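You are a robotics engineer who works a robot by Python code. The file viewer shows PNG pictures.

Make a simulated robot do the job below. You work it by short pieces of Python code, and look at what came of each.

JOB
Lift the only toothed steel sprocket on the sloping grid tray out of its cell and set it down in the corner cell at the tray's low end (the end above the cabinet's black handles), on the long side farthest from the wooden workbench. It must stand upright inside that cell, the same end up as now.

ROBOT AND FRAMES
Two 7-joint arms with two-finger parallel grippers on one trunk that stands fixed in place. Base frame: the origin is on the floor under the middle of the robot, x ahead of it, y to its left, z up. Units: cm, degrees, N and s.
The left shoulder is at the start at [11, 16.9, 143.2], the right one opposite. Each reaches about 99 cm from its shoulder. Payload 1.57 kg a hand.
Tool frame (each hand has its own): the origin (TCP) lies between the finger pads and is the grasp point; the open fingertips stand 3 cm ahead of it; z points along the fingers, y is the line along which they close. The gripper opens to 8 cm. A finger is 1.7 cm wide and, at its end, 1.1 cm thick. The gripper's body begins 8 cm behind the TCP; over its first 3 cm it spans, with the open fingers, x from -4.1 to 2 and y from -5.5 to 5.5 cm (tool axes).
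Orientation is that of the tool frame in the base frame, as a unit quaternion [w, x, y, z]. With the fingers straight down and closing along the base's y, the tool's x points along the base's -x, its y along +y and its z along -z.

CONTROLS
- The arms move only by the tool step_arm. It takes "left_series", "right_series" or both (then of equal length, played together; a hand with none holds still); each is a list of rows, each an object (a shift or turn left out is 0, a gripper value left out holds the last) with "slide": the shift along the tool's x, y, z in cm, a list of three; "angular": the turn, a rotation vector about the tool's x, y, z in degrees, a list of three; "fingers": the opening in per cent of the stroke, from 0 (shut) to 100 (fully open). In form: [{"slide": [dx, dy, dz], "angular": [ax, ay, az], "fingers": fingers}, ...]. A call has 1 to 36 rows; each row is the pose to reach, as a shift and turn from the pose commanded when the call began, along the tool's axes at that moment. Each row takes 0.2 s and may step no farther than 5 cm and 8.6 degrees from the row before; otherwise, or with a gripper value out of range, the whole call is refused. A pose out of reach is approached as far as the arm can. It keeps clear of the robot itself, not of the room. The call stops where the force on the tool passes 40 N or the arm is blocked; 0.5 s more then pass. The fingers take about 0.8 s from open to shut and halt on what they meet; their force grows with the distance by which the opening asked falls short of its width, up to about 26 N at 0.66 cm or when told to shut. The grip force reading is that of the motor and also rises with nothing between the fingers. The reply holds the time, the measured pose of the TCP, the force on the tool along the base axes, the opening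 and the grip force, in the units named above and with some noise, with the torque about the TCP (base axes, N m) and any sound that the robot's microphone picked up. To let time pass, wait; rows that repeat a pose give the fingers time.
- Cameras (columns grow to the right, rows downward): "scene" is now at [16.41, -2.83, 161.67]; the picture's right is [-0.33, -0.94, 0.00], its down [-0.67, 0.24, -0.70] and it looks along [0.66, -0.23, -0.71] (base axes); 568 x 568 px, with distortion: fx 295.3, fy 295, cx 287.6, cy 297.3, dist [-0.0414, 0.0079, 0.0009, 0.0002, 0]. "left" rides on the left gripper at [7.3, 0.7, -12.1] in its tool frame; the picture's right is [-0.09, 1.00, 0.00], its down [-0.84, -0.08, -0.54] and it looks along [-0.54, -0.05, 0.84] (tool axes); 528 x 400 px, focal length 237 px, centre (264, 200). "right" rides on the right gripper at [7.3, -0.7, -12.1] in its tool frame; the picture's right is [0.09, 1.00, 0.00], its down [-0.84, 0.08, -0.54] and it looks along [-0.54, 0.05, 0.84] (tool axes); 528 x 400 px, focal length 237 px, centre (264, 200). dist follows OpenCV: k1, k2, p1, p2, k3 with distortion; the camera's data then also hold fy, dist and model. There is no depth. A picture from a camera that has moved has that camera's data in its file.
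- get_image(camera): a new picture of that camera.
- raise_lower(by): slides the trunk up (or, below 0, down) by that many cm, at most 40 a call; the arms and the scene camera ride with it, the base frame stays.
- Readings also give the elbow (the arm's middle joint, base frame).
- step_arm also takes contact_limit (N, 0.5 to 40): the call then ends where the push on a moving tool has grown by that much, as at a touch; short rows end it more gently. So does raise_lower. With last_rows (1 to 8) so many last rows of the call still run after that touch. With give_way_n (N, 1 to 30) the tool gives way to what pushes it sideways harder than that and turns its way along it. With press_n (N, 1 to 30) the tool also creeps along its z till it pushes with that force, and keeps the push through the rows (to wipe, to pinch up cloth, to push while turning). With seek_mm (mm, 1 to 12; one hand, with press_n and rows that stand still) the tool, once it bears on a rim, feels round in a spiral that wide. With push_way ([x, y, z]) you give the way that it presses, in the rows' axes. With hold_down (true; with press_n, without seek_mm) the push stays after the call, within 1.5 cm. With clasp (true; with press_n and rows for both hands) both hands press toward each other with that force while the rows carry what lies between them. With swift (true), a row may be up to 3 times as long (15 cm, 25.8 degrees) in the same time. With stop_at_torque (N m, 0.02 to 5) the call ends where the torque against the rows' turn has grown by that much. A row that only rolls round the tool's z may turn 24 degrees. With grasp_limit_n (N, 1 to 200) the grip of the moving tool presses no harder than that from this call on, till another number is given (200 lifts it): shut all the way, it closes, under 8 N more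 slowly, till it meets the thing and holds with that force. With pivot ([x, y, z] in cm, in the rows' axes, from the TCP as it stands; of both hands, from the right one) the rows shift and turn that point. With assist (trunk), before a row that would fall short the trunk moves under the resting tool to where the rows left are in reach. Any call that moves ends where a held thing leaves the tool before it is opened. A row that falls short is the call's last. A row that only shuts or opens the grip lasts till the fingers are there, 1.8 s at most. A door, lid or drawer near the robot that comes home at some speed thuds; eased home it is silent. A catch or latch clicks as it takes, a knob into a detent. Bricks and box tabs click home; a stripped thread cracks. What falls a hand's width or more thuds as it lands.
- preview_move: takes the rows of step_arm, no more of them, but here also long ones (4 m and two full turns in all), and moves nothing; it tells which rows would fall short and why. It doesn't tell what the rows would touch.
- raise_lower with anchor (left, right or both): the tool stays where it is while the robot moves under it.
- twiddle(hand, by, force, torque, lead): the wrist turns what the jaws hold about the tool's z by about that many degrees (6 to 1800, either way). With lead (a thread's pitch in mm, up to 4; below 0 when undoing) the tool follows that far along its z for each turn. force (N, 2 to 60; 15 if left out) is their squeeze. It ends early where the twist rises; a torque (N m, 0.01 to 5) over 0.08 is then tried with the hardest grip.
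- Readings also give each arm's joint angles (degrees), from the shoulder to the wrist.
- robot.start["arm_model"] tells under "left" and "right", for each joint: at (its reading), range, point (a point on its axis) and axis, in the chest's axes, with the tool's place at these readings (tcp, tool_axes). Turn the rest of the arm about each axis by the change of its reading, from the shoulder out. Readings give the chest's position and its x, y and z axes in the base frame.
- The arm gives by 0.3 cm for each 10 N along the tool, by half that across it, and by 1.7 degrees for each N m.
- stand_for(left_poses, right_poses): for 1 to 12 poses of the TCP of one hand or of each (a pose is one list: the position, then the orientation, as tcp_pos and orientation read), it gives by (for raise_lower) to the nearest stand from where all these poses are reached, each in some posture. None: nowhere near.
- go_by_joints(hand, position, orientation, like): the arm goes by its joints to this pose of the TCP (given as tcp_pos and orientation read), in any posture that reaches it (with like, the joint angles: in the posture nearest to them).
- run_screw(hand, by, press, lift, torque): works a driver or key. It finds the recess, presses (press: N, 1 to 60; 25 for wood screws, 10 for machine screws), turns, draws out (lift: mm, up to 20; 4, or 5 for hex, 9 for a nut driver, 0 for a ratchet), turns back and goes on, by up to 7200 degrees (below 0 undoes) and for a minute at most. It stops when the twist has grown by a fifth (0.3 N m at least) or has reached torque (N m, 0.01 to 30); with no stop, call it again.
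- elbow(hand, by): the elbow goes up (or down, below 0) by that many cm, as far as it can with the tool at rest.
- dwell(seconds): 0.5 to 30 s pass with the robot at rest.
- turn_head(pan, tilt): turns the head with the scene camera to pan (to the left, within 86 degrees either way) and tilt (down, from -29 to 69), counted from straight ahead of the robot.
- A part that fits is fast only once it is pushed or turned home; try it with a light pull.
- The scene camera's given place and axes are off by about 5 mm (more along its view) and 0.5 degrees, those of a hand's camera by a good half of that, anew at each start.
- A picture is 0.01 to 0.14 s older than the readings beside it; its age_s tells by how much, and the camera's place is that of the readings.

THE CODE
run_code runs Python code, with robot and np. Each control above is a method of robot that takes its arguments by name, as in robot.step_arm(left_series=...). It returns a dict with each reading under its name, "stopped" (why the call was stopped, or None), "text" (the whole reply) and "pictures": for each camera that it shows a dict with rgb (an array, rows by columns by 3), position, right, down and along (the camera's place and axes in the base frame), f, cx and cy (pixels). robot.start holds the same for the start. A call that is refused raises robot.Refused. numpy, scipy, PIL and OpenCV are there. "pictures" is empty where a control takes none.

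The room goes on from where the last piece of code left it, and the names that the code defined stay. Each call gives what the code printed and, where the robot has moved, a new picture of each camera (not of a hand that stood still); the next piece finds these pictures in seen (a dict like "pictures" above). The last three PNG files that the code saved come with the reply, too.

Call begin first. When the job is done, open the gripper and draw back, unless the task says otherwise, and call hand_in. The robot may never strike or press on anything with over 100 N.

Request:
begin()

```text
The code runs in /workdir/runs/start0.
clock: 0.0
left_tcp_pos: [67.89, 21.25, 112.46]
left_orientation: [0.0, -0.001, 1.0, 0.0]
left_force: [0.4, 0.2, -0.2]
left_torque: [0.01, 0.02, 0.03]
left_finger_gap: 8.01
left_grip_force: 0.0
left_joint angles: [42.6, 32.5, -25.0, 6.1, 6.5, -39.7, 10.4]
left_elbow: [48.71, 24.78, 134.34]
right_tcp_pos: [63.22, -32.86, 117.94]
right_orientation: [0.0, 0.0, 1.0, 0.0]
right_force: [-0.4, -0.2, 0.2]
right_torque: [-0.01, 0.03, -0.02]
right_finger_gap: 8.0
right_grip_force: 0.1
right_joint angles: [64.1, 37.3, -28.9, 4.7, 21.2, -39.6, 2.4]
right_elbow: [43.23, -33.62, 139.54]
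trunk travel left (down, up): [-74.6, 14.4]
chest position: [0.31, -0.12, 134.67]
chest axes: [[1.0, 0.0, -0.0033], [0.0, 1.0, 0.0003], [0.0033, -0.0003, 1.0]]
head pan, tilt: [-19.4, 45.4]
at 0 s; pictures: scene, right, left
```

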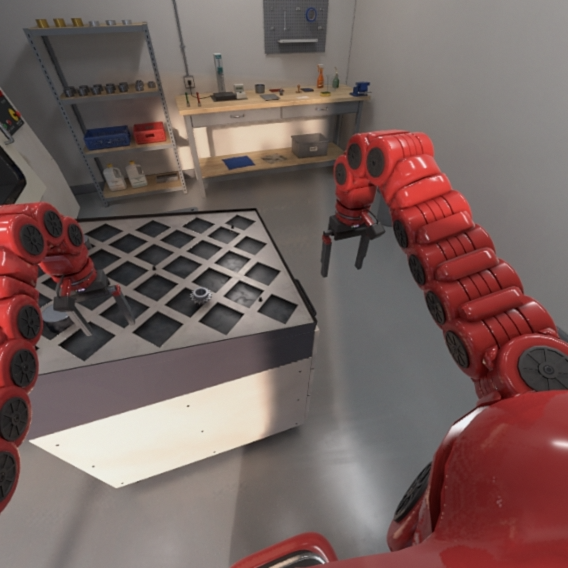

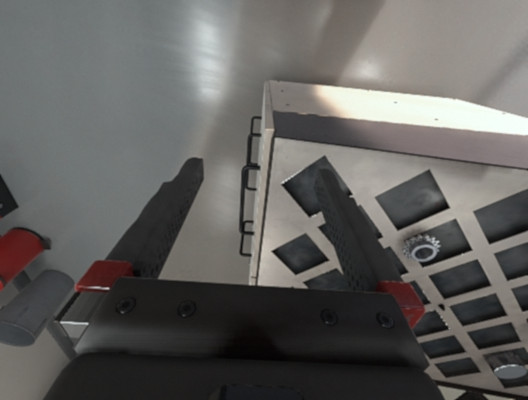

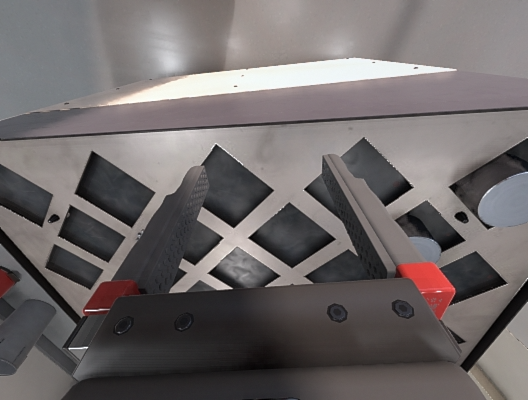

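```python
import cv2, json
from PIL import Image
print(robot.start.keys())
P=robot.start['pictures']
for k,v in P.items():
    print(k,{a:(b if a!='rgb' else b.shape) for a,b in v.items()})
def save(img,name,box=None,s=3):
    im=Image.fromarray(img)
    if box: im=im.crop(box)
    im=im.resize((int(im.width*s),int(im.height*s)),Image.BICUBIC)
    im.save(name)
save(P['scene']['rgb'],'a.png',(0,170,340,420),4)
save(P['right']['rgb'],'b.png',(220,60,528,400),3.5)
print(robot.start['arm_model'])
```

```text
dict_keys(['stopped', 'text', 'clock', 'left_tcp_pos', 'left_orientation', 'left_force', 'left_torque', 'left_finger_gap', 'left_grip_force', 'left_joint angles', 'left_elbow', 'right_tcp_pos', 'right_orientation', 'right_force', 'right_torque', 'right_finger_gap', 'right_grip_force', 'right_joint angles', 'right_elbow', 'trunk travel left (down, up)', 'chest position', 'chest axes', 'head pan, tilt', 'pictures', 'arm_model'])
scene {'position': array([ 16.41,  -2.83, 161.67]), 'right': array([-3.315e-01, -9.435e-01,  8.000e-04]), 'down': array([-0.6744,  0.2364, -0.6995]), 'along': array([ 0.6598, -0.2324, -0.7146]), 'f': 295.3, 'cx': 287.6, 'cy': 297.3, 'fy': 295.0, 'dist': array([-0.0414,  0.0079,  0.0009,  0.0002,  0.    ]), 'model': 'radial', 'age_s': 0.043, 'rgb': (568, 568, 3)}
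right {'position': array([ 55.86, -33.69, 130.26]), 'right': array([-9.110e-02,  9.958e-01,  4.000e-04]), 'down': array([0.8367, 0.0763, 0.5422]), 'along': array([ 0.5399,  0.0498, -0.8403]), 'f': 236.9, 'cx': 264.0, 'cy': 200.0, 'age_s': 0.043, 'rgb': (400, 528, 3)}
left {'position': array([ 60.71,  21.99, 124.78]), 'right': array([9.110e-02, 9.958e-01, 2.000e-04]), 'down': array([ 0.8383, -0.0768,  0.5398]), 'along': array([ 0.5376, -0.049 , -0.8418]), 'f': 236.9, 'cx': 264.0, 'cy': 200.0, 'age_s': 0.03, 'rgb': (400, 528, 3)}
{'left': {'at': [42.6, 32.46, -25.0, 6.13, 6.46, -39.66, 10.42], 'range': [[-141.0, 141.0], [-24.0, 37.0], [-36.0, 36.0], [-17.0, 37.0], [-164.0, 164.0], [-39.0, 39.0], [-172.0, 172.0]], 'point': [[10.52, 16.99, 8.59], [16.69, 22.6, -7.2], [26.35, 28.18, -5.76], [48.28, 24.88, -0.2], [53.22, 23.98, 2.62], [67.11, 21.45, -0.16], [67.15, 21.44, -6.16]], 'axis': [[-0.0033, 0.0003, 1.0], [2.0307, -2.2082, 0.0075], [-0.1953, -0.1729, 1.9829], [-0.4953, -3.9497, -0.3932], [-0.8579, 0.1563, -0.4895], [-0.5375, -2.9515, -0.0005], [-0.0056, 0.0009, 1.0]], 'slides': [False, False, False, False, False, False, False], 'tcp': [67.23, 21.43, -21.66], 'tool_axes': [[-1.0, -0.0018, -0.0056], [-0.0018, 1.0, -0.0009], [0.0056, -0.0009, -1.0]]}, 'right': {'at': [64.12, 37.3, -28.86, 4.68, 21.2, -39.62, 2.35], 'range': [[-141.0, 141.0], [-24.0, 37.0], [-36.0, 36.0], [-17.0, 37.0], [-164.0, 164.0], [-39.0, 39.0], [-172.0, 172.0]], 'point': [[10.52, -16.89, 8.6], [14.52, -25.03, -6.0], [21.38, -32.83, -1.94], [43.14, -33.64, 5.26], [48.16, -33.44, 8.08], [62.27, -32.87, 5.31], [62.32, -32.86, -0.69]], 'axis': [[0.0033, -0.0003, -1.0], [-2.6991, -1.3095, -0.0085], [0.3317, -0.6717, -1.8544], [-0.5568, -3.7551, 1.2607], [0.8716, 0.035, 0.4891], [0.1207, -2.9976, -0.0009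], [0.0074, 0.0006, -1.0]], 'slides': [False, False, False, False, False, False, False], 'tcp': [62.43, -32.85, -16.19], 'tool_axes': [[-1.0, 0.0008, -0.0074], [0.0008, 1.0, 0.0006], [0.0074, 0.0006, -1.0]]}}
at 0 s; pictures: a.png, b.png
```

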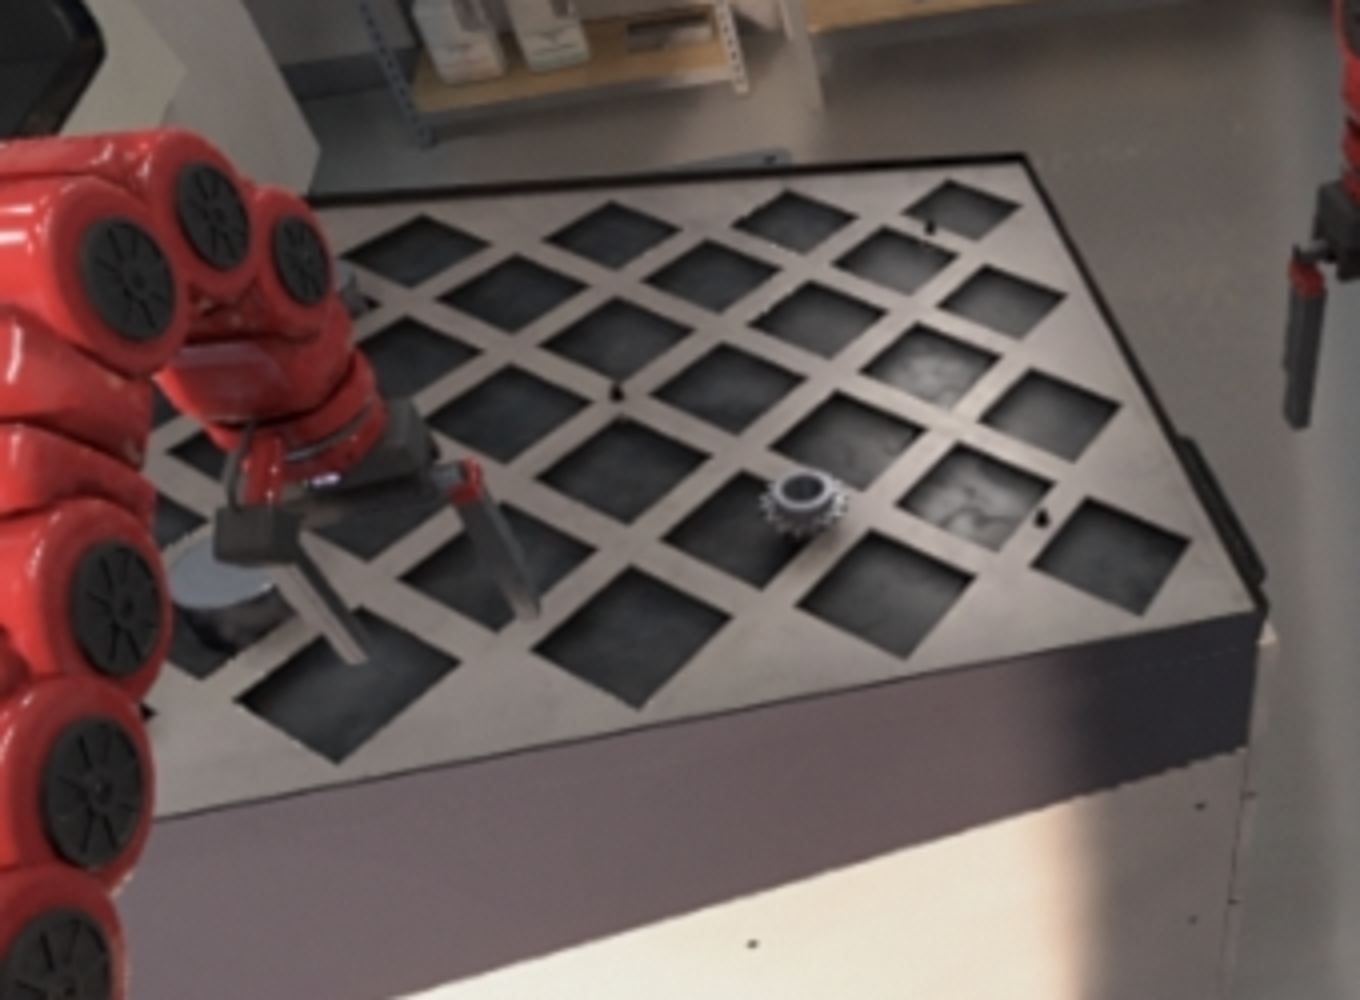

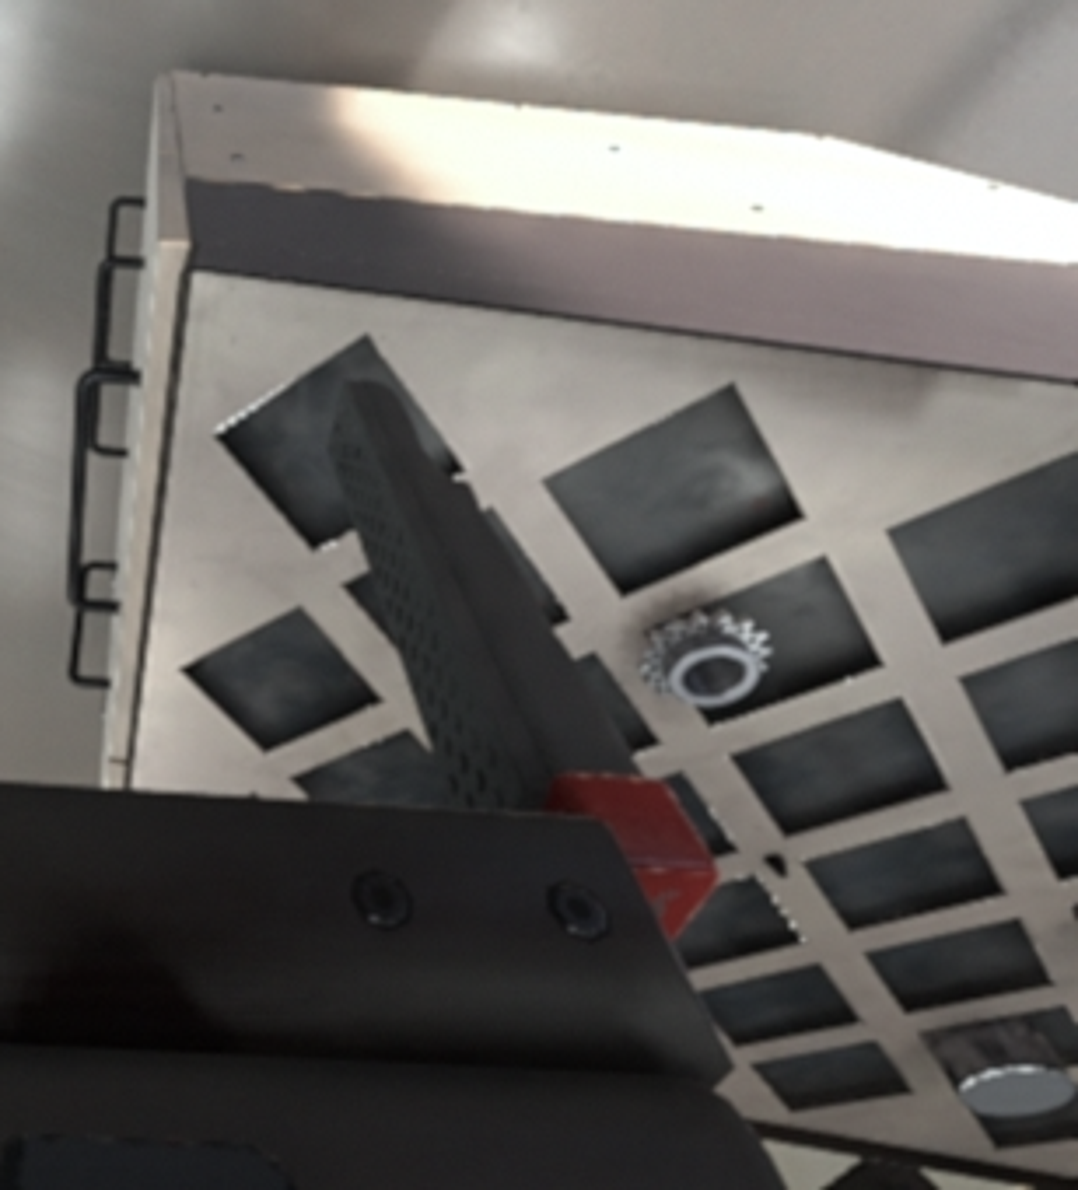

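```python
def ray(c,u,v):
    if 'dist' in c:
        K=np.array([[c['f'],0,c['cx']],[0,c['fy'],c['cy']],[0,0,1]])
        x,y=cv2.undistortPoints(np.array([[[u,v]]],float),K,np.array(c['dist']))[0,0]
    else:
        x=(u-c['cx'])/c['f']; y=(v-c['cy'])/c['f']
    d=np.array(c['along'])+x*np.array(c['right'])+y*np.array(c['down'])
    return np.array(c['position']),d/np.linalg.norm(d)
def proj(c,p):
    d=np.array(p)-c['position']
    q=np.array([d@c['right'],d@c['down'],d@c['along']])
    if 'dist' in c:
        K=np.array([[c['f'],0,c['cx']],[0,c['fy'],c['cy']],[0,0,1]])
        return cv2.projectPoints(q[None],np.zeros(3),np.zeros(3),K,np.array(c['dist']))[0][0,0]
    return np.array([c['cx']+c['f']*q[0]/q[2],c['cy']+c['f']*q[1]/q[2]])
def tri(rays):
    A=np.zeros((3,3));b=np.zeros(3)
    for o,d in rays:
        M=np.eye(3)-np.outer(d,d);A+=M;b+=M@o
    p=np.linalg.solve(A,b)
    return p,[round(float(np.linalg.norm(np.cross(p-o,d))),2) for o,d in rays]
S=lambda x,y:ray(P['scene'],x/4-.5,170+y/4-.5)
R=lambda x,y:ray(P['right'],220+x/3.5-.5,60+y/3.5-.5)
pts={'goal_near':(S(1141,615),R(368,335)),'goal_right':(S(1190,543),R(217,432)),'goal_far':(S(1090,497),R(315,549)),
'c2near':(S(904,659),R(735,382)),'c2right':(S(976,577),R(543,482)),'c2far':(S(872,529),R(622,596)),'c2left':(S(797,603),R(805,517)),
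'spnear':(S(764,590),R(826,556)),'spleft':(S(662,539),R(882,665)),'sprocket':(S(802,489),R(716,675)),
'corner':(S(1255,608),R(190,270)),'c3r':(S(1120,405),R(183,668)),'c3n':(S(1074,461),R(302,606)),'c4r':(S(730,617),R(889,530)),
'c5r':(S(712,456),R(733,757)),'c5n':(S(628,524),R(903,698))}
for k,v in pts.items():
    p,e=tri(v);print(k,p.round(1),e)
```

```text
goal_near [ 71.1 -21.4  91. ] [0.3, 0.3]
goal_right [ 78.  -28.1  89.7] [0.32, 0.32]
goal_far [ 84.7 -21.5  90.9] [0.32, 0.32]
c2near [71.2 -3.3 93. ] [0.38, 0.38]
c2right [ 78.3 -10.1  91.8] [0.28, 0.28]
c2far [85.2 -3.3 92.7] [0.35, 0.35]
c2left [78.1  3.3 94. ] [0.41, 0.41]
spnear [80.2  5.5 94.2] [0.28, 0.28]
spleft [87.3 12.4 94.9] [0.39, 0.39]
sprocket [87.4  1.2 96.6] [0.39, 0.39]
corner [ 69.  -30.4  90.4] [0.63, 0.63]
c3r [ 96.6 -28.   89.5] [0.41, 0.41]
c3n [ 89.1 -21.4  91. ] [0.41, 0.41]
c4r [78.4  8.2 94. ] [0.36, 0.36]
c5r [96.5  8.  94.3] [0.33, 0.33]
c5n [89.5 14.8 95.2] [0.39, 0.39]
at 0 s; pictures: none, as the robot has not moved
```

```python
from scipy.spatial.transform import Rotation as Rot
def q2R(q): return Rot.from_quat([q[1],q[2],q[3],q[0]])
def R2q(r):
    q=r.as_quat(); return [float(q[3]),float(q[0]),float(q[1]),float(q[2])]
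r=robot.turn_head(pan=15,tilt=42)
last=r
print(r['text'])
down=q2R([0,0,1,0])
tilt=Rot.from_euler('x',7,degrees=True)
for h in ['left','right']:
    poses=[[87.4,1.2,z]+R2q(tilt*down) for z in (95,108)]+[[78,-25,z]+R2q(tilt*down) for z in (91,108)]
    try: print(h,robot.stand_for(**{h+'_poses':poses}))
    except Exception as e: print(e)
```

```text
clock: 1.4
left_tcp_pos: [67.9, 21.23, 112.48]
left_orientation: [0.0, -0.001, 1.0, 0.0]
left_force: [0.0, 0.4, -0.4]
left_torque: [-0.01, 0.01, 0.0]
left_finger_gap: 8.01
left_grip_force: 0.0
left_joint angles: [42.4, 32.5, -24.9, 6.1, 6.6, -39.6, 10.4]
left_elbow: [48.84, 24.72, 134.37]
right_tcp_pos: [63.18, -32.84, 117.93]
right_orientation: [0.0, 0.0, 1.0, 0.0]
right_force: [-0.3, -0.1, -0.8]
right_torque: [0.02, -0.02, 0.0]
right_finger_gap: 8.0
right_grip_force: 0.1
right_joint angles: [64.2, 37.3, -28.9, 4.7, 21.2, -39.6, 2.4]
right_elbow: [43.23, -33.62, 139.54]
trunk travel left (down, up): [-74.6, 14.4]
chest position: [0.31, -0.11, 134.67]
chest axes: [[1.0, 0.0, -0.0033], [0.0, 1.0, 0.0003], [0.0033, -0.0003, 1.0]]
head pan, tilt: [15.0, 42.1]
left {'stopped': None, 'text': 'by: None', 'by': None, 'pictures': {}}
right {'stopped': None, 'text': 'by: None', 'by': None, 'pictures': {}}
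at 1 s; pictures: scene
```

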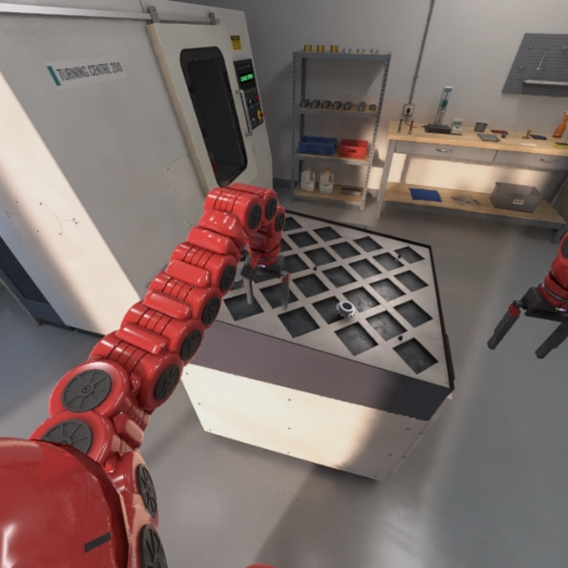

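```python
def ori(pitch=0,yaw=0,roll=7):
    # pitch: fingers lean forward (+x); yaw about tray normal
    return Rot.from_euler('x',roll,degrees=True)*Rot.from_euler('z',yaw,degrees=True)*Rot.from_euler('y',-pitch,degrees=True)*down
print(ori(20).as_matrix().round(2))
for h in ['left','right']:
  for nm,p in (('sp',[87.4,1.2,96]),('goal',[78,-25,92.5])):
    for pit in (0,10,20,30,45):
        out=[]
        for yaw in (-30,0,30):
            out.append(robot.stand_for(**{h+'_poses':[p+R2q(ori(pit,yaw))]})['by'])
        print(h,nm,pit,out)
```

```text
[[-0.94  0.    0.34]
 [ 0.04  0.99  0.11]
 [-0.34  0.12 -0.93]]
left sp 0 [None, None, None]
left sp 10 [None, None, None]
left sp 20 [None, None, None]
left sp 30 [None, None, None]
left sp 45 [-20.0, -20.0, None]
left goal 0 [None, None, None]
left goal 10 [None, None, None]
left goal 20 [None, None, None]
left goal 30 [None, None, None]
left goal 45 [None, None, None]
right sp 0 [None, None, None]
right sp 10 [None, None, None]
right sp 20 [None, None, None]
right sp 30 [None, None, None]
right sp 45 [None, -20.0, -20.0]
right goal 0 [None, None, None]
right goal 10 [None, None, None]
right goal 20 [-20.0, -20.0, -20.0]
right goal 30 [-10.0, -10.0, -20.0]
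right goal 45 [-10.0, -10.0, -20.0]
at 1 s; pictures: scene
```

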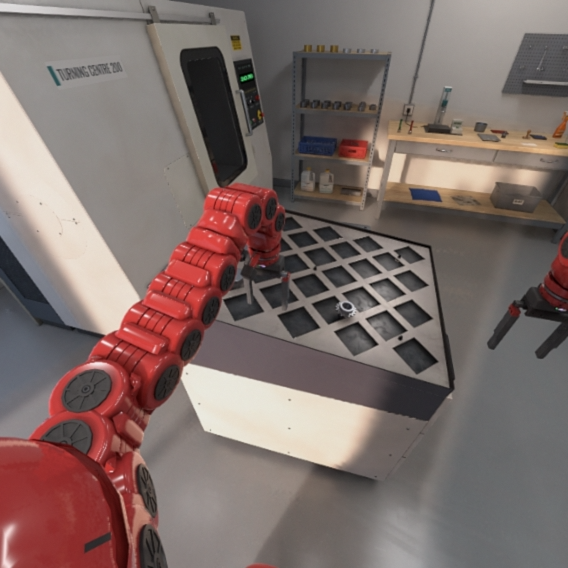

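```python
import time
t=time.time()
for h,yaws in (('right',(0,15,30)),('left',(-25,-10,0))):
    for pit in (32,35,38,41,45,50):
        out=[]
        for yaw in yaws:
            out.append(robot.stand_for(**{h+'_poses':[[87.4,1.2,96]+R2q(ori(pit,yaw))]})['by'])
        print(h,pit,out)
print(time.time()-t)
```

```text
right 32 [None, None, None]
right 35 [None, None, None]
right 38 [None, None, None]
right 41 [None, -20.0, None]
right 45 [-20.0, -30.0, -20.0]
right 50 [-30.0, -30.0, -30.0]
left 32 [None, None, None]
left 35 [None, None, None]
left 38 [None, None, None]
left 41 [None, None, None]
left 45 [-20.0, -20.0, -20.0]
left 50 [-30.0, -30.0, -30.0]
5.214500665664673
at 1 s; pictures: scene
```

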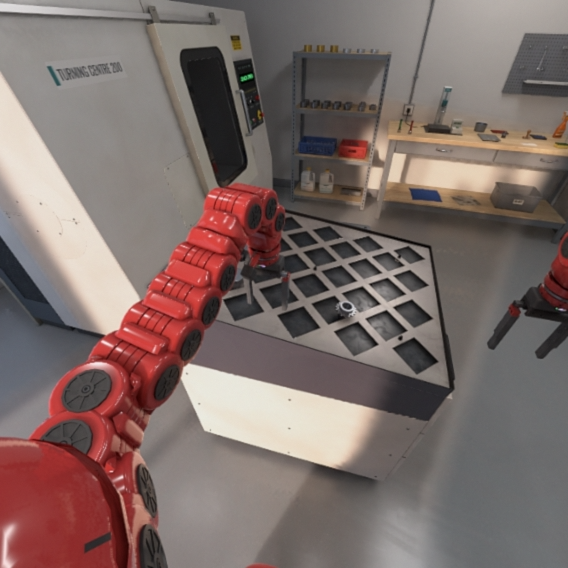

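```python
flip=Rot.from_euler('z',180,degrees=True)
def orf(pitch,yaw,roll=7): return ori(pitch,yaw,roll)*flip
for h,yaws in (('right',(0,10,20,30)),):
  for nm,p in (('sp',[87.4,1.2,96]),('goal',[78,-23,92.5])):
    for pit in (41,45,50):
        out=[]
        for yaw in yaws:
            y=yaw if nm=='sp' else yaw-20
            out.append(robot.stand_for(**{h+'_poses':[p+R2q(orf(pit,y))]})['by'])
        print(h,nm,pit,out)
c=seen['scene']
def onplane(c,u,v,p0,n):
    o,d=ray(c,u,v); return o+d*((np.array(p0)-o)@n/(d@n))
for uv in [(130,335),(30,322),(205,430),(378,478)]:
    print(uv,onplane(c,*uv,[0,0,0],np.array([0,0,1.])).round(0))
```

```text
right sp 41 [None, -20.0, -20.0, None]
right sp 45 [-20.0, -30.0, -30.0, -20.0]
right sp 50 [-30.0, -30.0, -30.0, -30.0]
right goal 41 [-10.0, -10.0, -10.0, -10.0]
right goal 45 [-10.0, -10.0, -10.0, -10.0]
right goal 50 [-10.0, -10.0, -10.0, -10.0]
(130, 335) [121. 148.   0.]
(30, 322) [111. 233.   0.]
(205, 430) [73. 64.  0.]
(378, 478) [ 73. -29.   0.]
at 1 s; pictures: scene
```

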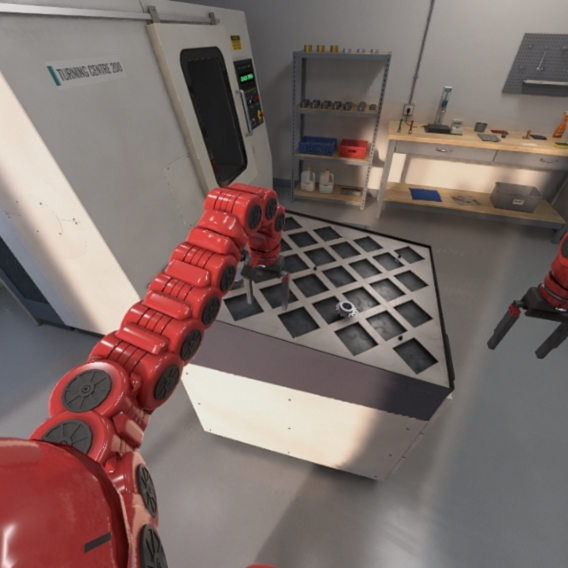

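```python
state=dict(last)
def upd(r):
    global state
    for k,v in r.items():
        if k not in('pictures','text'): state[k]=v
    return r
def pose(h): return np.array(state[h+'_tcp_pos'],float),q2R(state[h+'_orientation'])
def rows_to(h,p,R,step=3.0,astep=6.0,n=None,fingers=None,frm=None):
    p0,R0=frm if frm else pose(h)
    d=R0.inv().apply(np.array(p,float)-p0); a=(R0.inv()*R).as_rotvec(degrees=True)
    if n is None: n=int(max(1,np.ceil(np.linalg.norm(d)/step),np.ceil(np.linalg.norm(a)/astep)))
    rows=[]
    for i in range(1,n+1):
        row={'slide':[float(x) for x in d*i/n],'angular':[float(x) for x in a*i/n]}
        if fingers is not None: row['fingers']=fingers
        rows.append(row)
    return rows
def brief(r,h):
    print('stop:',r['stopped'],'|',h,r[h+'_tcp_pos'],r[h+'_orientation'],'F',r[h+'_force'],'gap',r[h+'_finger_gap'],'grip',r[h+'_grip_force'],'J',r[h+'_joint angles'],'elb',r[h+'_elbow'])
    extra=[l for l in r['text'].split('\n') if not l.startswith(('left_','right_','clock','trunk travel','chest','head pan'))]
    if extra: print('  ',extra)
def move(h,p,R,step=3.0,astep=6.0,n=None,fingers=None,**kw):
    r=upd(robot.step_arm(**{h+'_series':rows_to(h,p,R,step,astep,n,fingers)},**kw)); brief(r,h); return r
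def prev(h,p,R,**kw):
    print(robot.preview_move(**{h+'_series':rows_to(h,p,R,**kw)})['text'])
prev('left',[58,42,135],ori(20,20,0))
prev('right',[70,-12,112],ori(15,15,0))
```

```text
left hand would fall short: row 5, 6, 7, 8, 9, 10, 11 (row 5: joint 2, 6 at its end (1 is at the shoulder); short by 3.0 cm and 2.0 degrees; no clear posture reaches the last pose from here; it does with the tool turned by [-6.0, -13.0, -4.0] degrees about the base axes; with assist the robot looks for a place from which the rows are in reach)
every row is in reach
at 1 s; pictures: scene
```

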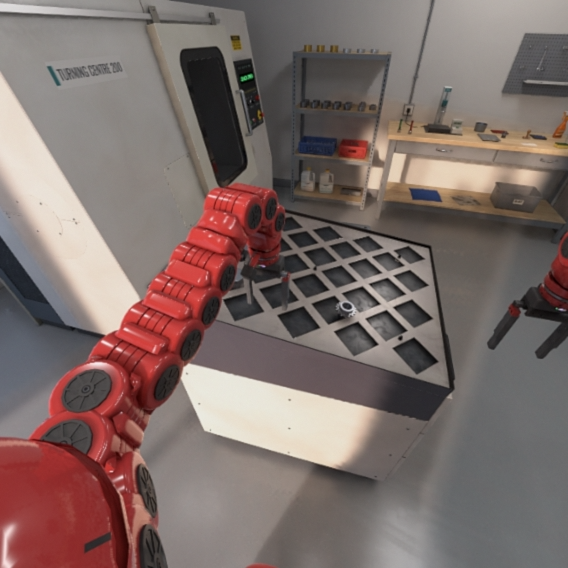

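```python
prev('left',[62,50,137],ori(50,30,0))
r=move('left',[62,50,137],ori(50,30,0))
r=move('right',[72,-10,112],ori(18,15,0))
r=upd(robot.turn_head(pan=0,tilt=42))
```

```text
left hand would fall short: row 4, 5, 6, 7, 8, 9, 10, 11, 12, 13 (row 4: joint 3, 6 at its end (1 is at the shoulder); short by 0.5 cm and 1.0 degrees; another posture of the arm reaches the last pose; with assist the robot looks for a place from which the rows are in reach)
stop: None | left [66.07, 30.42, 120.22] [0.128, -0.079, 0.988, 0.035] F [-0.1, -0.1, 0.0] gap 8.01 grip 0.0 J [70.6, 33.4, -37.1, 10.0, 4.0, -39.6, 16.0] elb [41.99, 31.03, 136.99]
   ['left hand out of reach, approached as far as the arm can: row 5 (row 5: joint 3, 6 at its end (1 is at the shoulder); short by 2.8 cm and 5.0 degrees)', "left joints allow a turn about the tool's z of: [190.0, -150.0]"]
stop: None | right [71.72, -9.97, 112.1] [0.156, -0.128, 0.979, 0.02] F [1.3, 0.1, -0.2] gap 8.0 grip 0.1 J [48.0, 33.4, -34.5, 6.0, 7.3, -33.1, 9.6] elb [46.63, -20.3, 131.85]
   ["right joints allow a turn about the tool's z of: [170.0, -180.0]"]
at 8 s; pictures: scene, right, left
```

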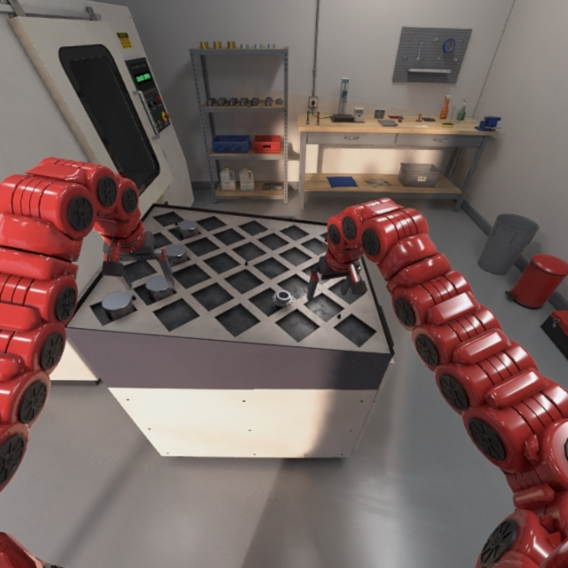

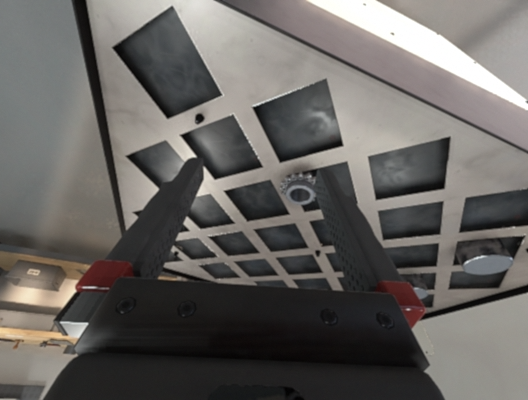

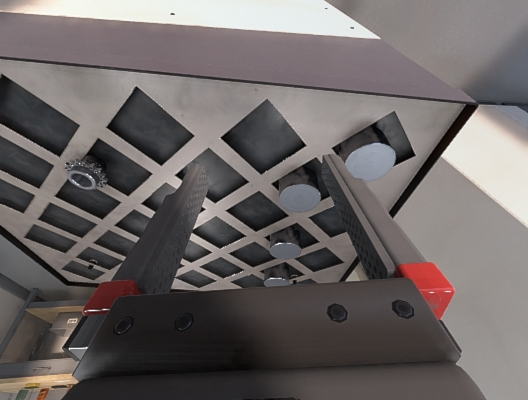

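```python
V1=dict(seen)
save(V1['right']['rgb'],'a.png',(240,130,370,230),9)
save(V1['left']['rgb'],'b.png',(30,120,160,220),9)
save(V1['scene']['rgb'],'c.png',(60,190,410,390),4)
p,Rl=pose('left')
sh=np.array([11,16.9,0]);Z=Rot.from_euler('z',42,degrees=True)
p2=sh+Z.apply(p-sh)+[1,2,-3]
prev('left',p2,Z*Rot.from_euler('y',-8,degrees=True)*Rl)
print(p2)
```

```text
left hand would fall short: row 2, 3, 4, 5, 6, 7, 8, 9, 10, 11, 12, 13, 14 (row 2: joint 2, 3, 6 at its end (1 is at the shoulder); short by 2.9 cm and 3.0 degrees; the last pose is in reach with the trunk moved by -5.0 cm; with assist the robot looks for a place from which the rows are in reach)
[ 43.88056017  65.8387088  117.2       ]
at 8 s; pictures: scene, a.png, b.png, c.png
```

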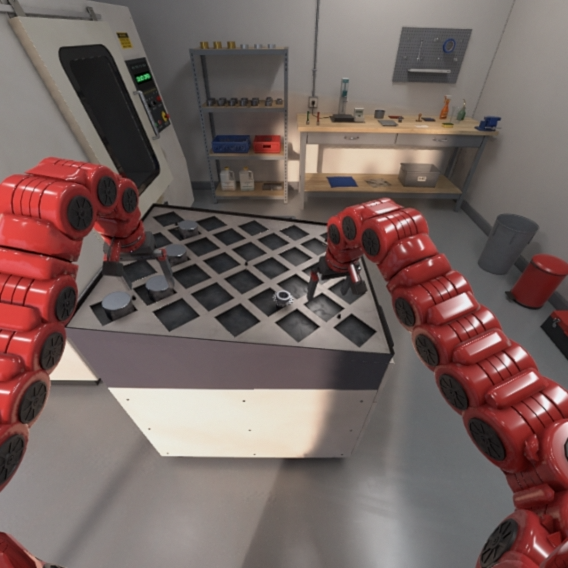

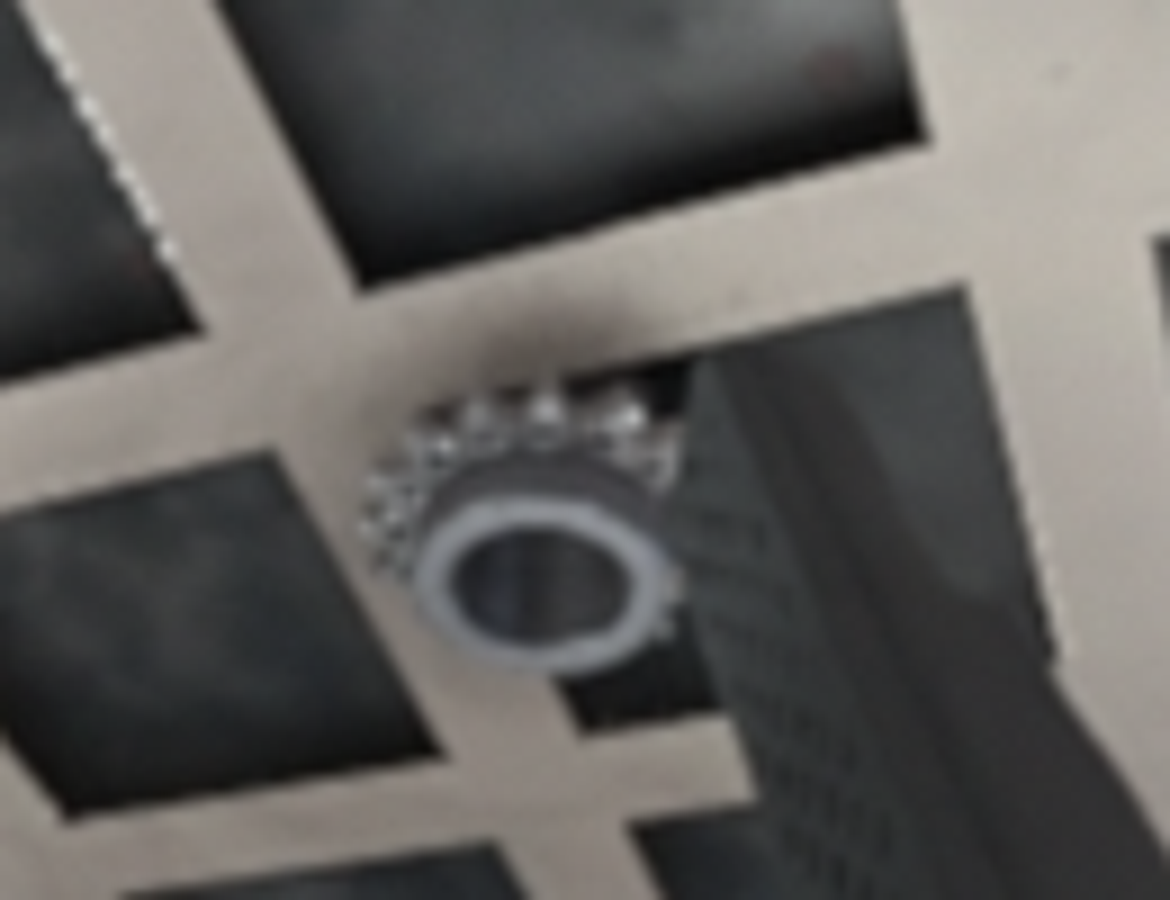

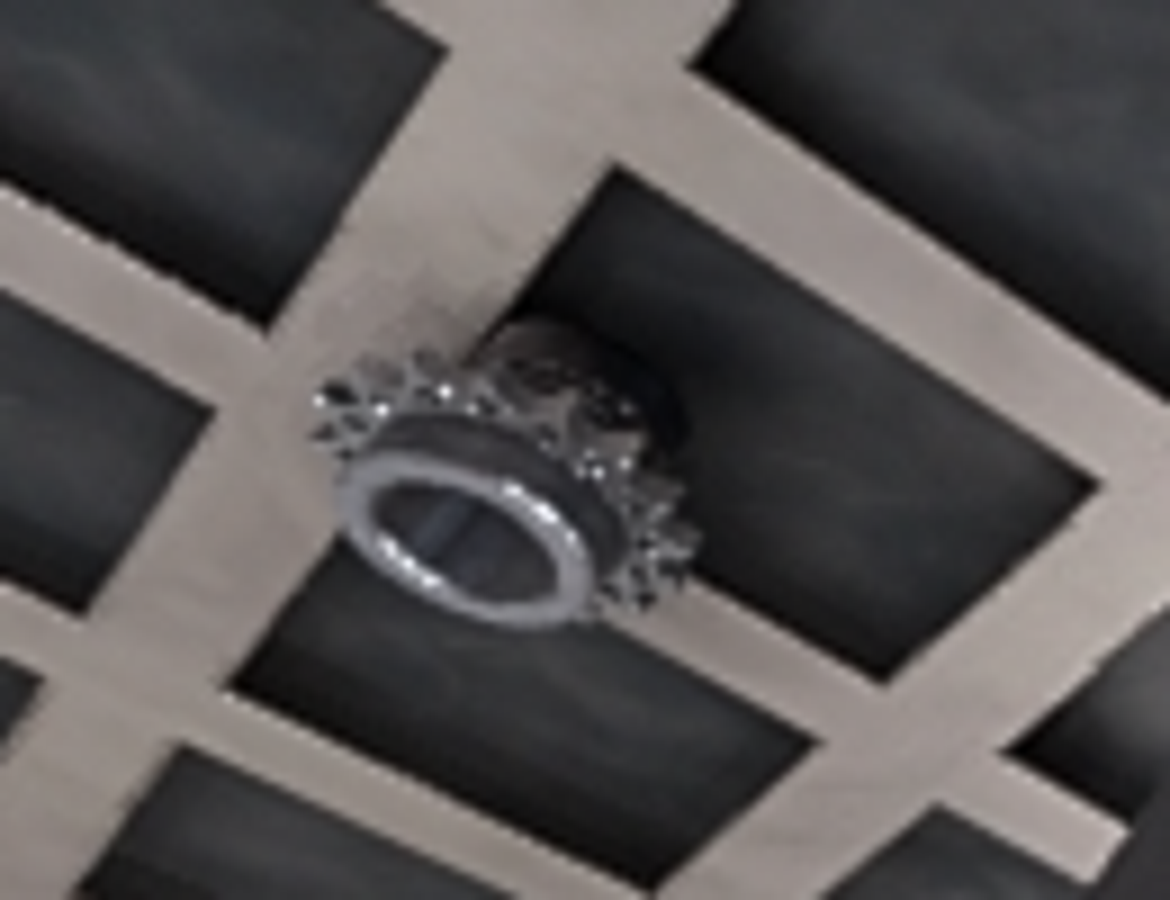

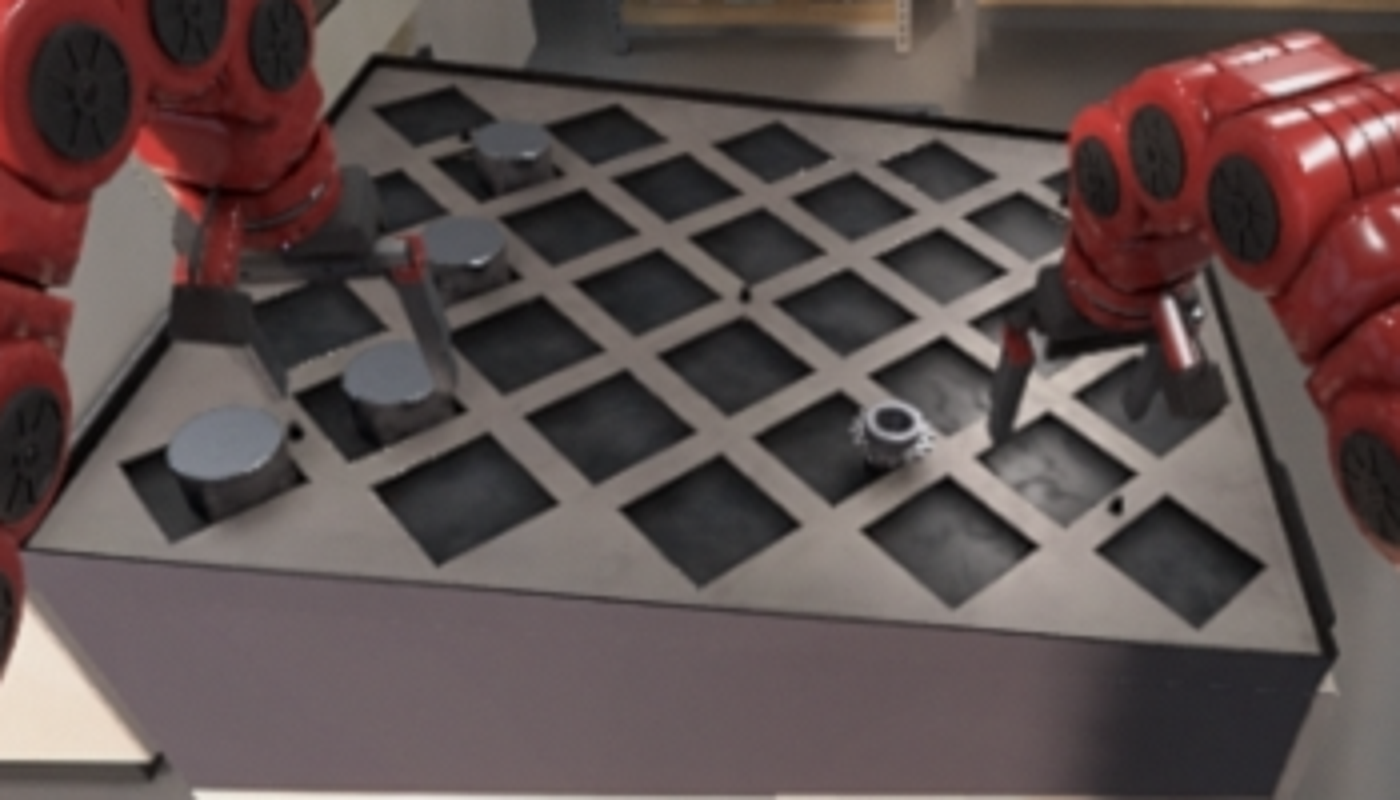

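```python
def rows_path(h,poses,fingers=None):
    p0,R0=pose(h); rows=[]
    for p,R in poses:
        row={'slide':[float(x) for x in R0.inv().apply(np.array(p,float)-p0)],'angular':[float(x) for x in (R0.inv()*R).as_rotvec(degrees=True)]}
        if fingers is not None: row['fingers']=fingers
        rows.append(row)
    return rows
p,Rl=pose('left')
path=[]
for i in range(1,15):
    Z=Rot.from_euler('z',3*i,degrees=True); k=min(1,i/4)
    path.append((sh+Z.apply(p+k*np.array([2.5,0.6,-2])-sh),Z*Rot.from_euler('y',-5*k,degrees=True)*Rl))
rows=rows_path('left',path)
t=robot.preview_move(left_series=rows)['text'];print(t)
if 'every row' in t:
    r=upd(robot.step_arm(left_series=rows));brief(r,'left')
```

```text
every row is in reach
stop: None | left [44.25, 66.03, 118.02] [0.149, -0.427, 0.887, 0.09] F [0.8, -0.6, 0.4] gap 8.01 grip 0.0 J [107.7, 31.4, -34.8, 11.4, -2.9, -39.3, 12.3] elb [25.39, 48.15, 132.64]
   ["left joints allow a turn about the tool's z of: [190.0, -160.0]"]
at 13 s; pictures: scene, left
```

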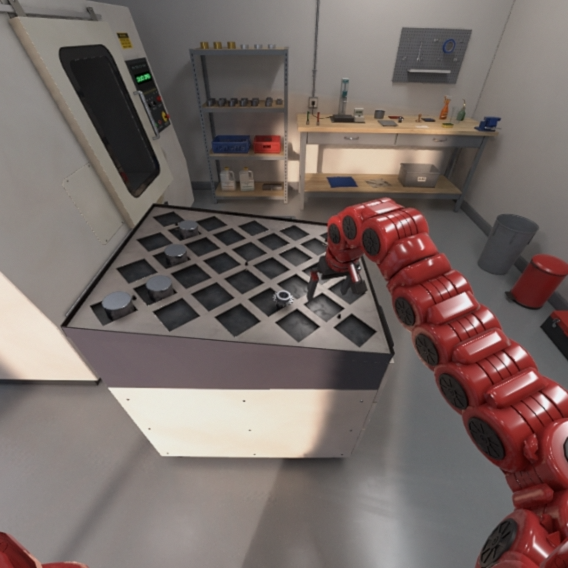

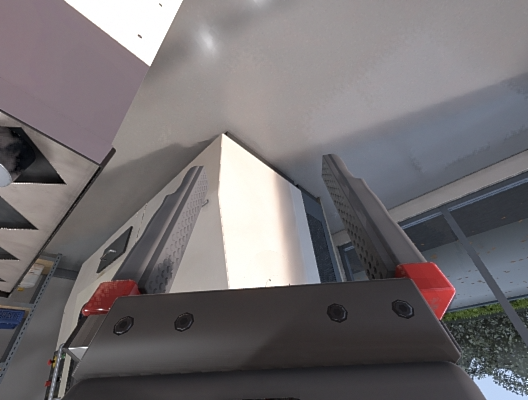

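```python
V2=dict(seen)
rows=rows_to('right',[80,-6,122],ori(46,14),astep=4)
t=robot.preview_move(right_series=rows)['text'];print(t)
if 'every row' in t:
    r=upd(robot.step_arm(right_series=rows));brief(r,'right')
for s in (1,-1):
    print(s,robot.preview_move(right_series=[{'angular':[0,0,s*15.*i]} for i in range(1,13)])['text'])
```

```text
every row is in reach
stop: None | right [80.18, -5.9, 121.88] [0.395, -0.09, 0.909, 0.102] F [1.1, -0.3, 0.0] gap 8.0 grip 0.1 J [36.1, 26.6, -30.6, 13.5, -9.4, -30.0, 5.2] elb [46.77, -16.97, 127.49]
   ["right joints allow a turn about the tool's z of: [170.0, -180.0]"]
1 every row is in reach
-1 every row is in reach
at 15 s; pictures: scene, right
```

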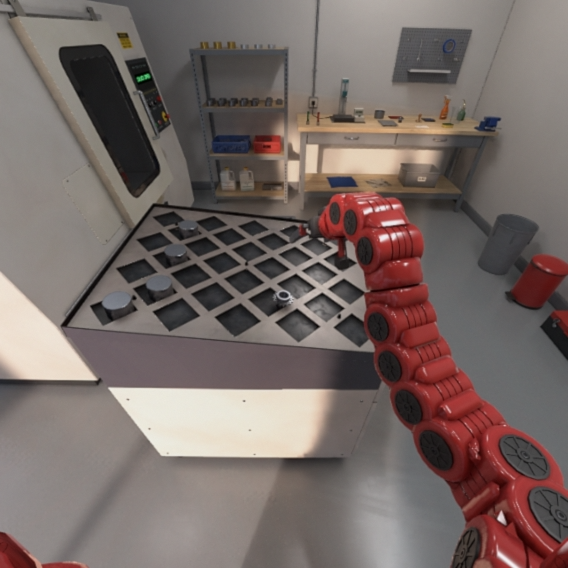

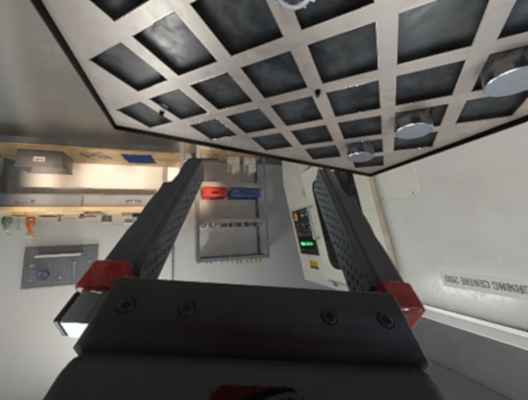

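```python
r=upd(robot.raise_lower(by=-9));brief(r,'right')
r=upd(robot.raise_lower(by=-13,anchor='right'));brief(r,'right');print(r['chest position'],r['left_tcp_pos'])
```

```text
stop: None | right [80.06, -5.82, 113.02] [0.395, -0.091, 0.909, 0.103] F [0.3, 0.5, -0.2] gap 8.0 grip 0.0 J [35.9, 26.5, -30.6, 13.5, -9.5, -30.0, 5.1] elb [46.91, -16.73, 118.43]
stop: None | right [80.04, -5.9, 113.03] [0.395, -0.091, 0.909, 0.103] F [0.6, 0.6, -0.1] gap 8.0 grip 0.0 J [27.4, 35.2, -19.8, 10.5, 13.5, -31.7, 11.6] elb [48.48, -18.68, 117.28]
[0.21, 0.14, 110.42] [44.24, 65.97, 96.05]
at 20 s; pictures: scene, right, left
```

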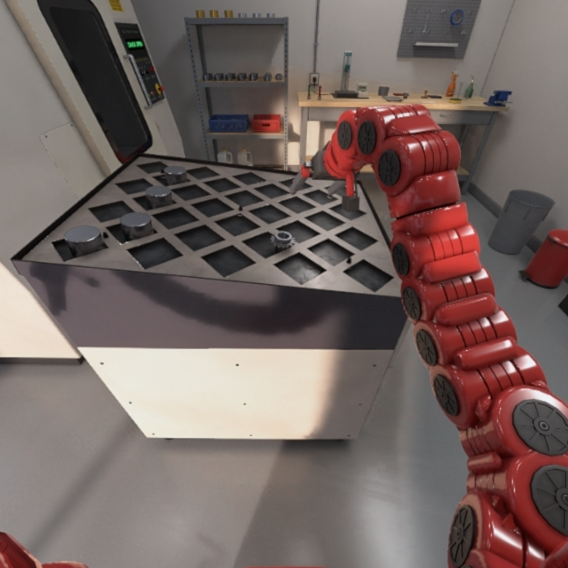

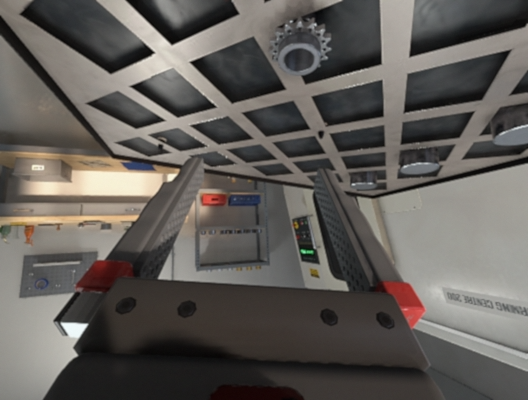

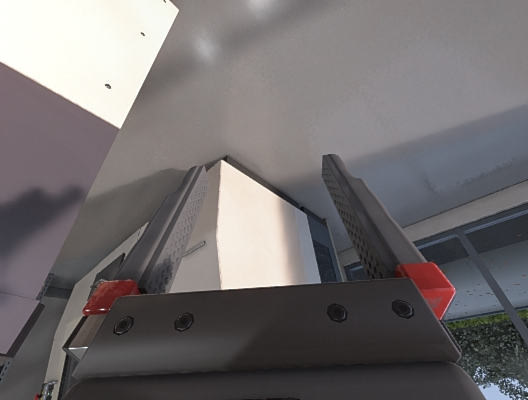

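```python
V3=dict(seen)
r=move('right',[82,-2,105],ori(42,14),step=2)
r=upd(robot.dwell(seconds=0.6))
g=robot.get_image(camera='right');V4=g['pictures']
u,v=proj(V4['right'],[87.4,1.2,95]);print(u,v)
b4=(int(u)-60,int(v)-45,int(u)+60,int(v)+45);print(b4)
save(V4['right']['rgb'],'a.png',b4,10)
save(V3['right']['rgb'],'b.png',(240,0,360,90),10)
```

```text
stop: None | right [81.93, -1.98, 104.75] [0.363, -0.091, 0.922, 0.102] F [0.7, 0.8, -0.3] gap 8.0 grip 0.1 J [17.1, 32.0, -17.3, 10.4, 5.1, -30.7, 9.8] elb [50.14, -14.25, 112.71]
   ["right joints allow a turn about the tool's z of: [180.0, -180.0]"]
271.49759834280496 106.41066883706196
(211, 61, 331, 151)
at 22 s; pictures: scene, right, a.png, b.png
```

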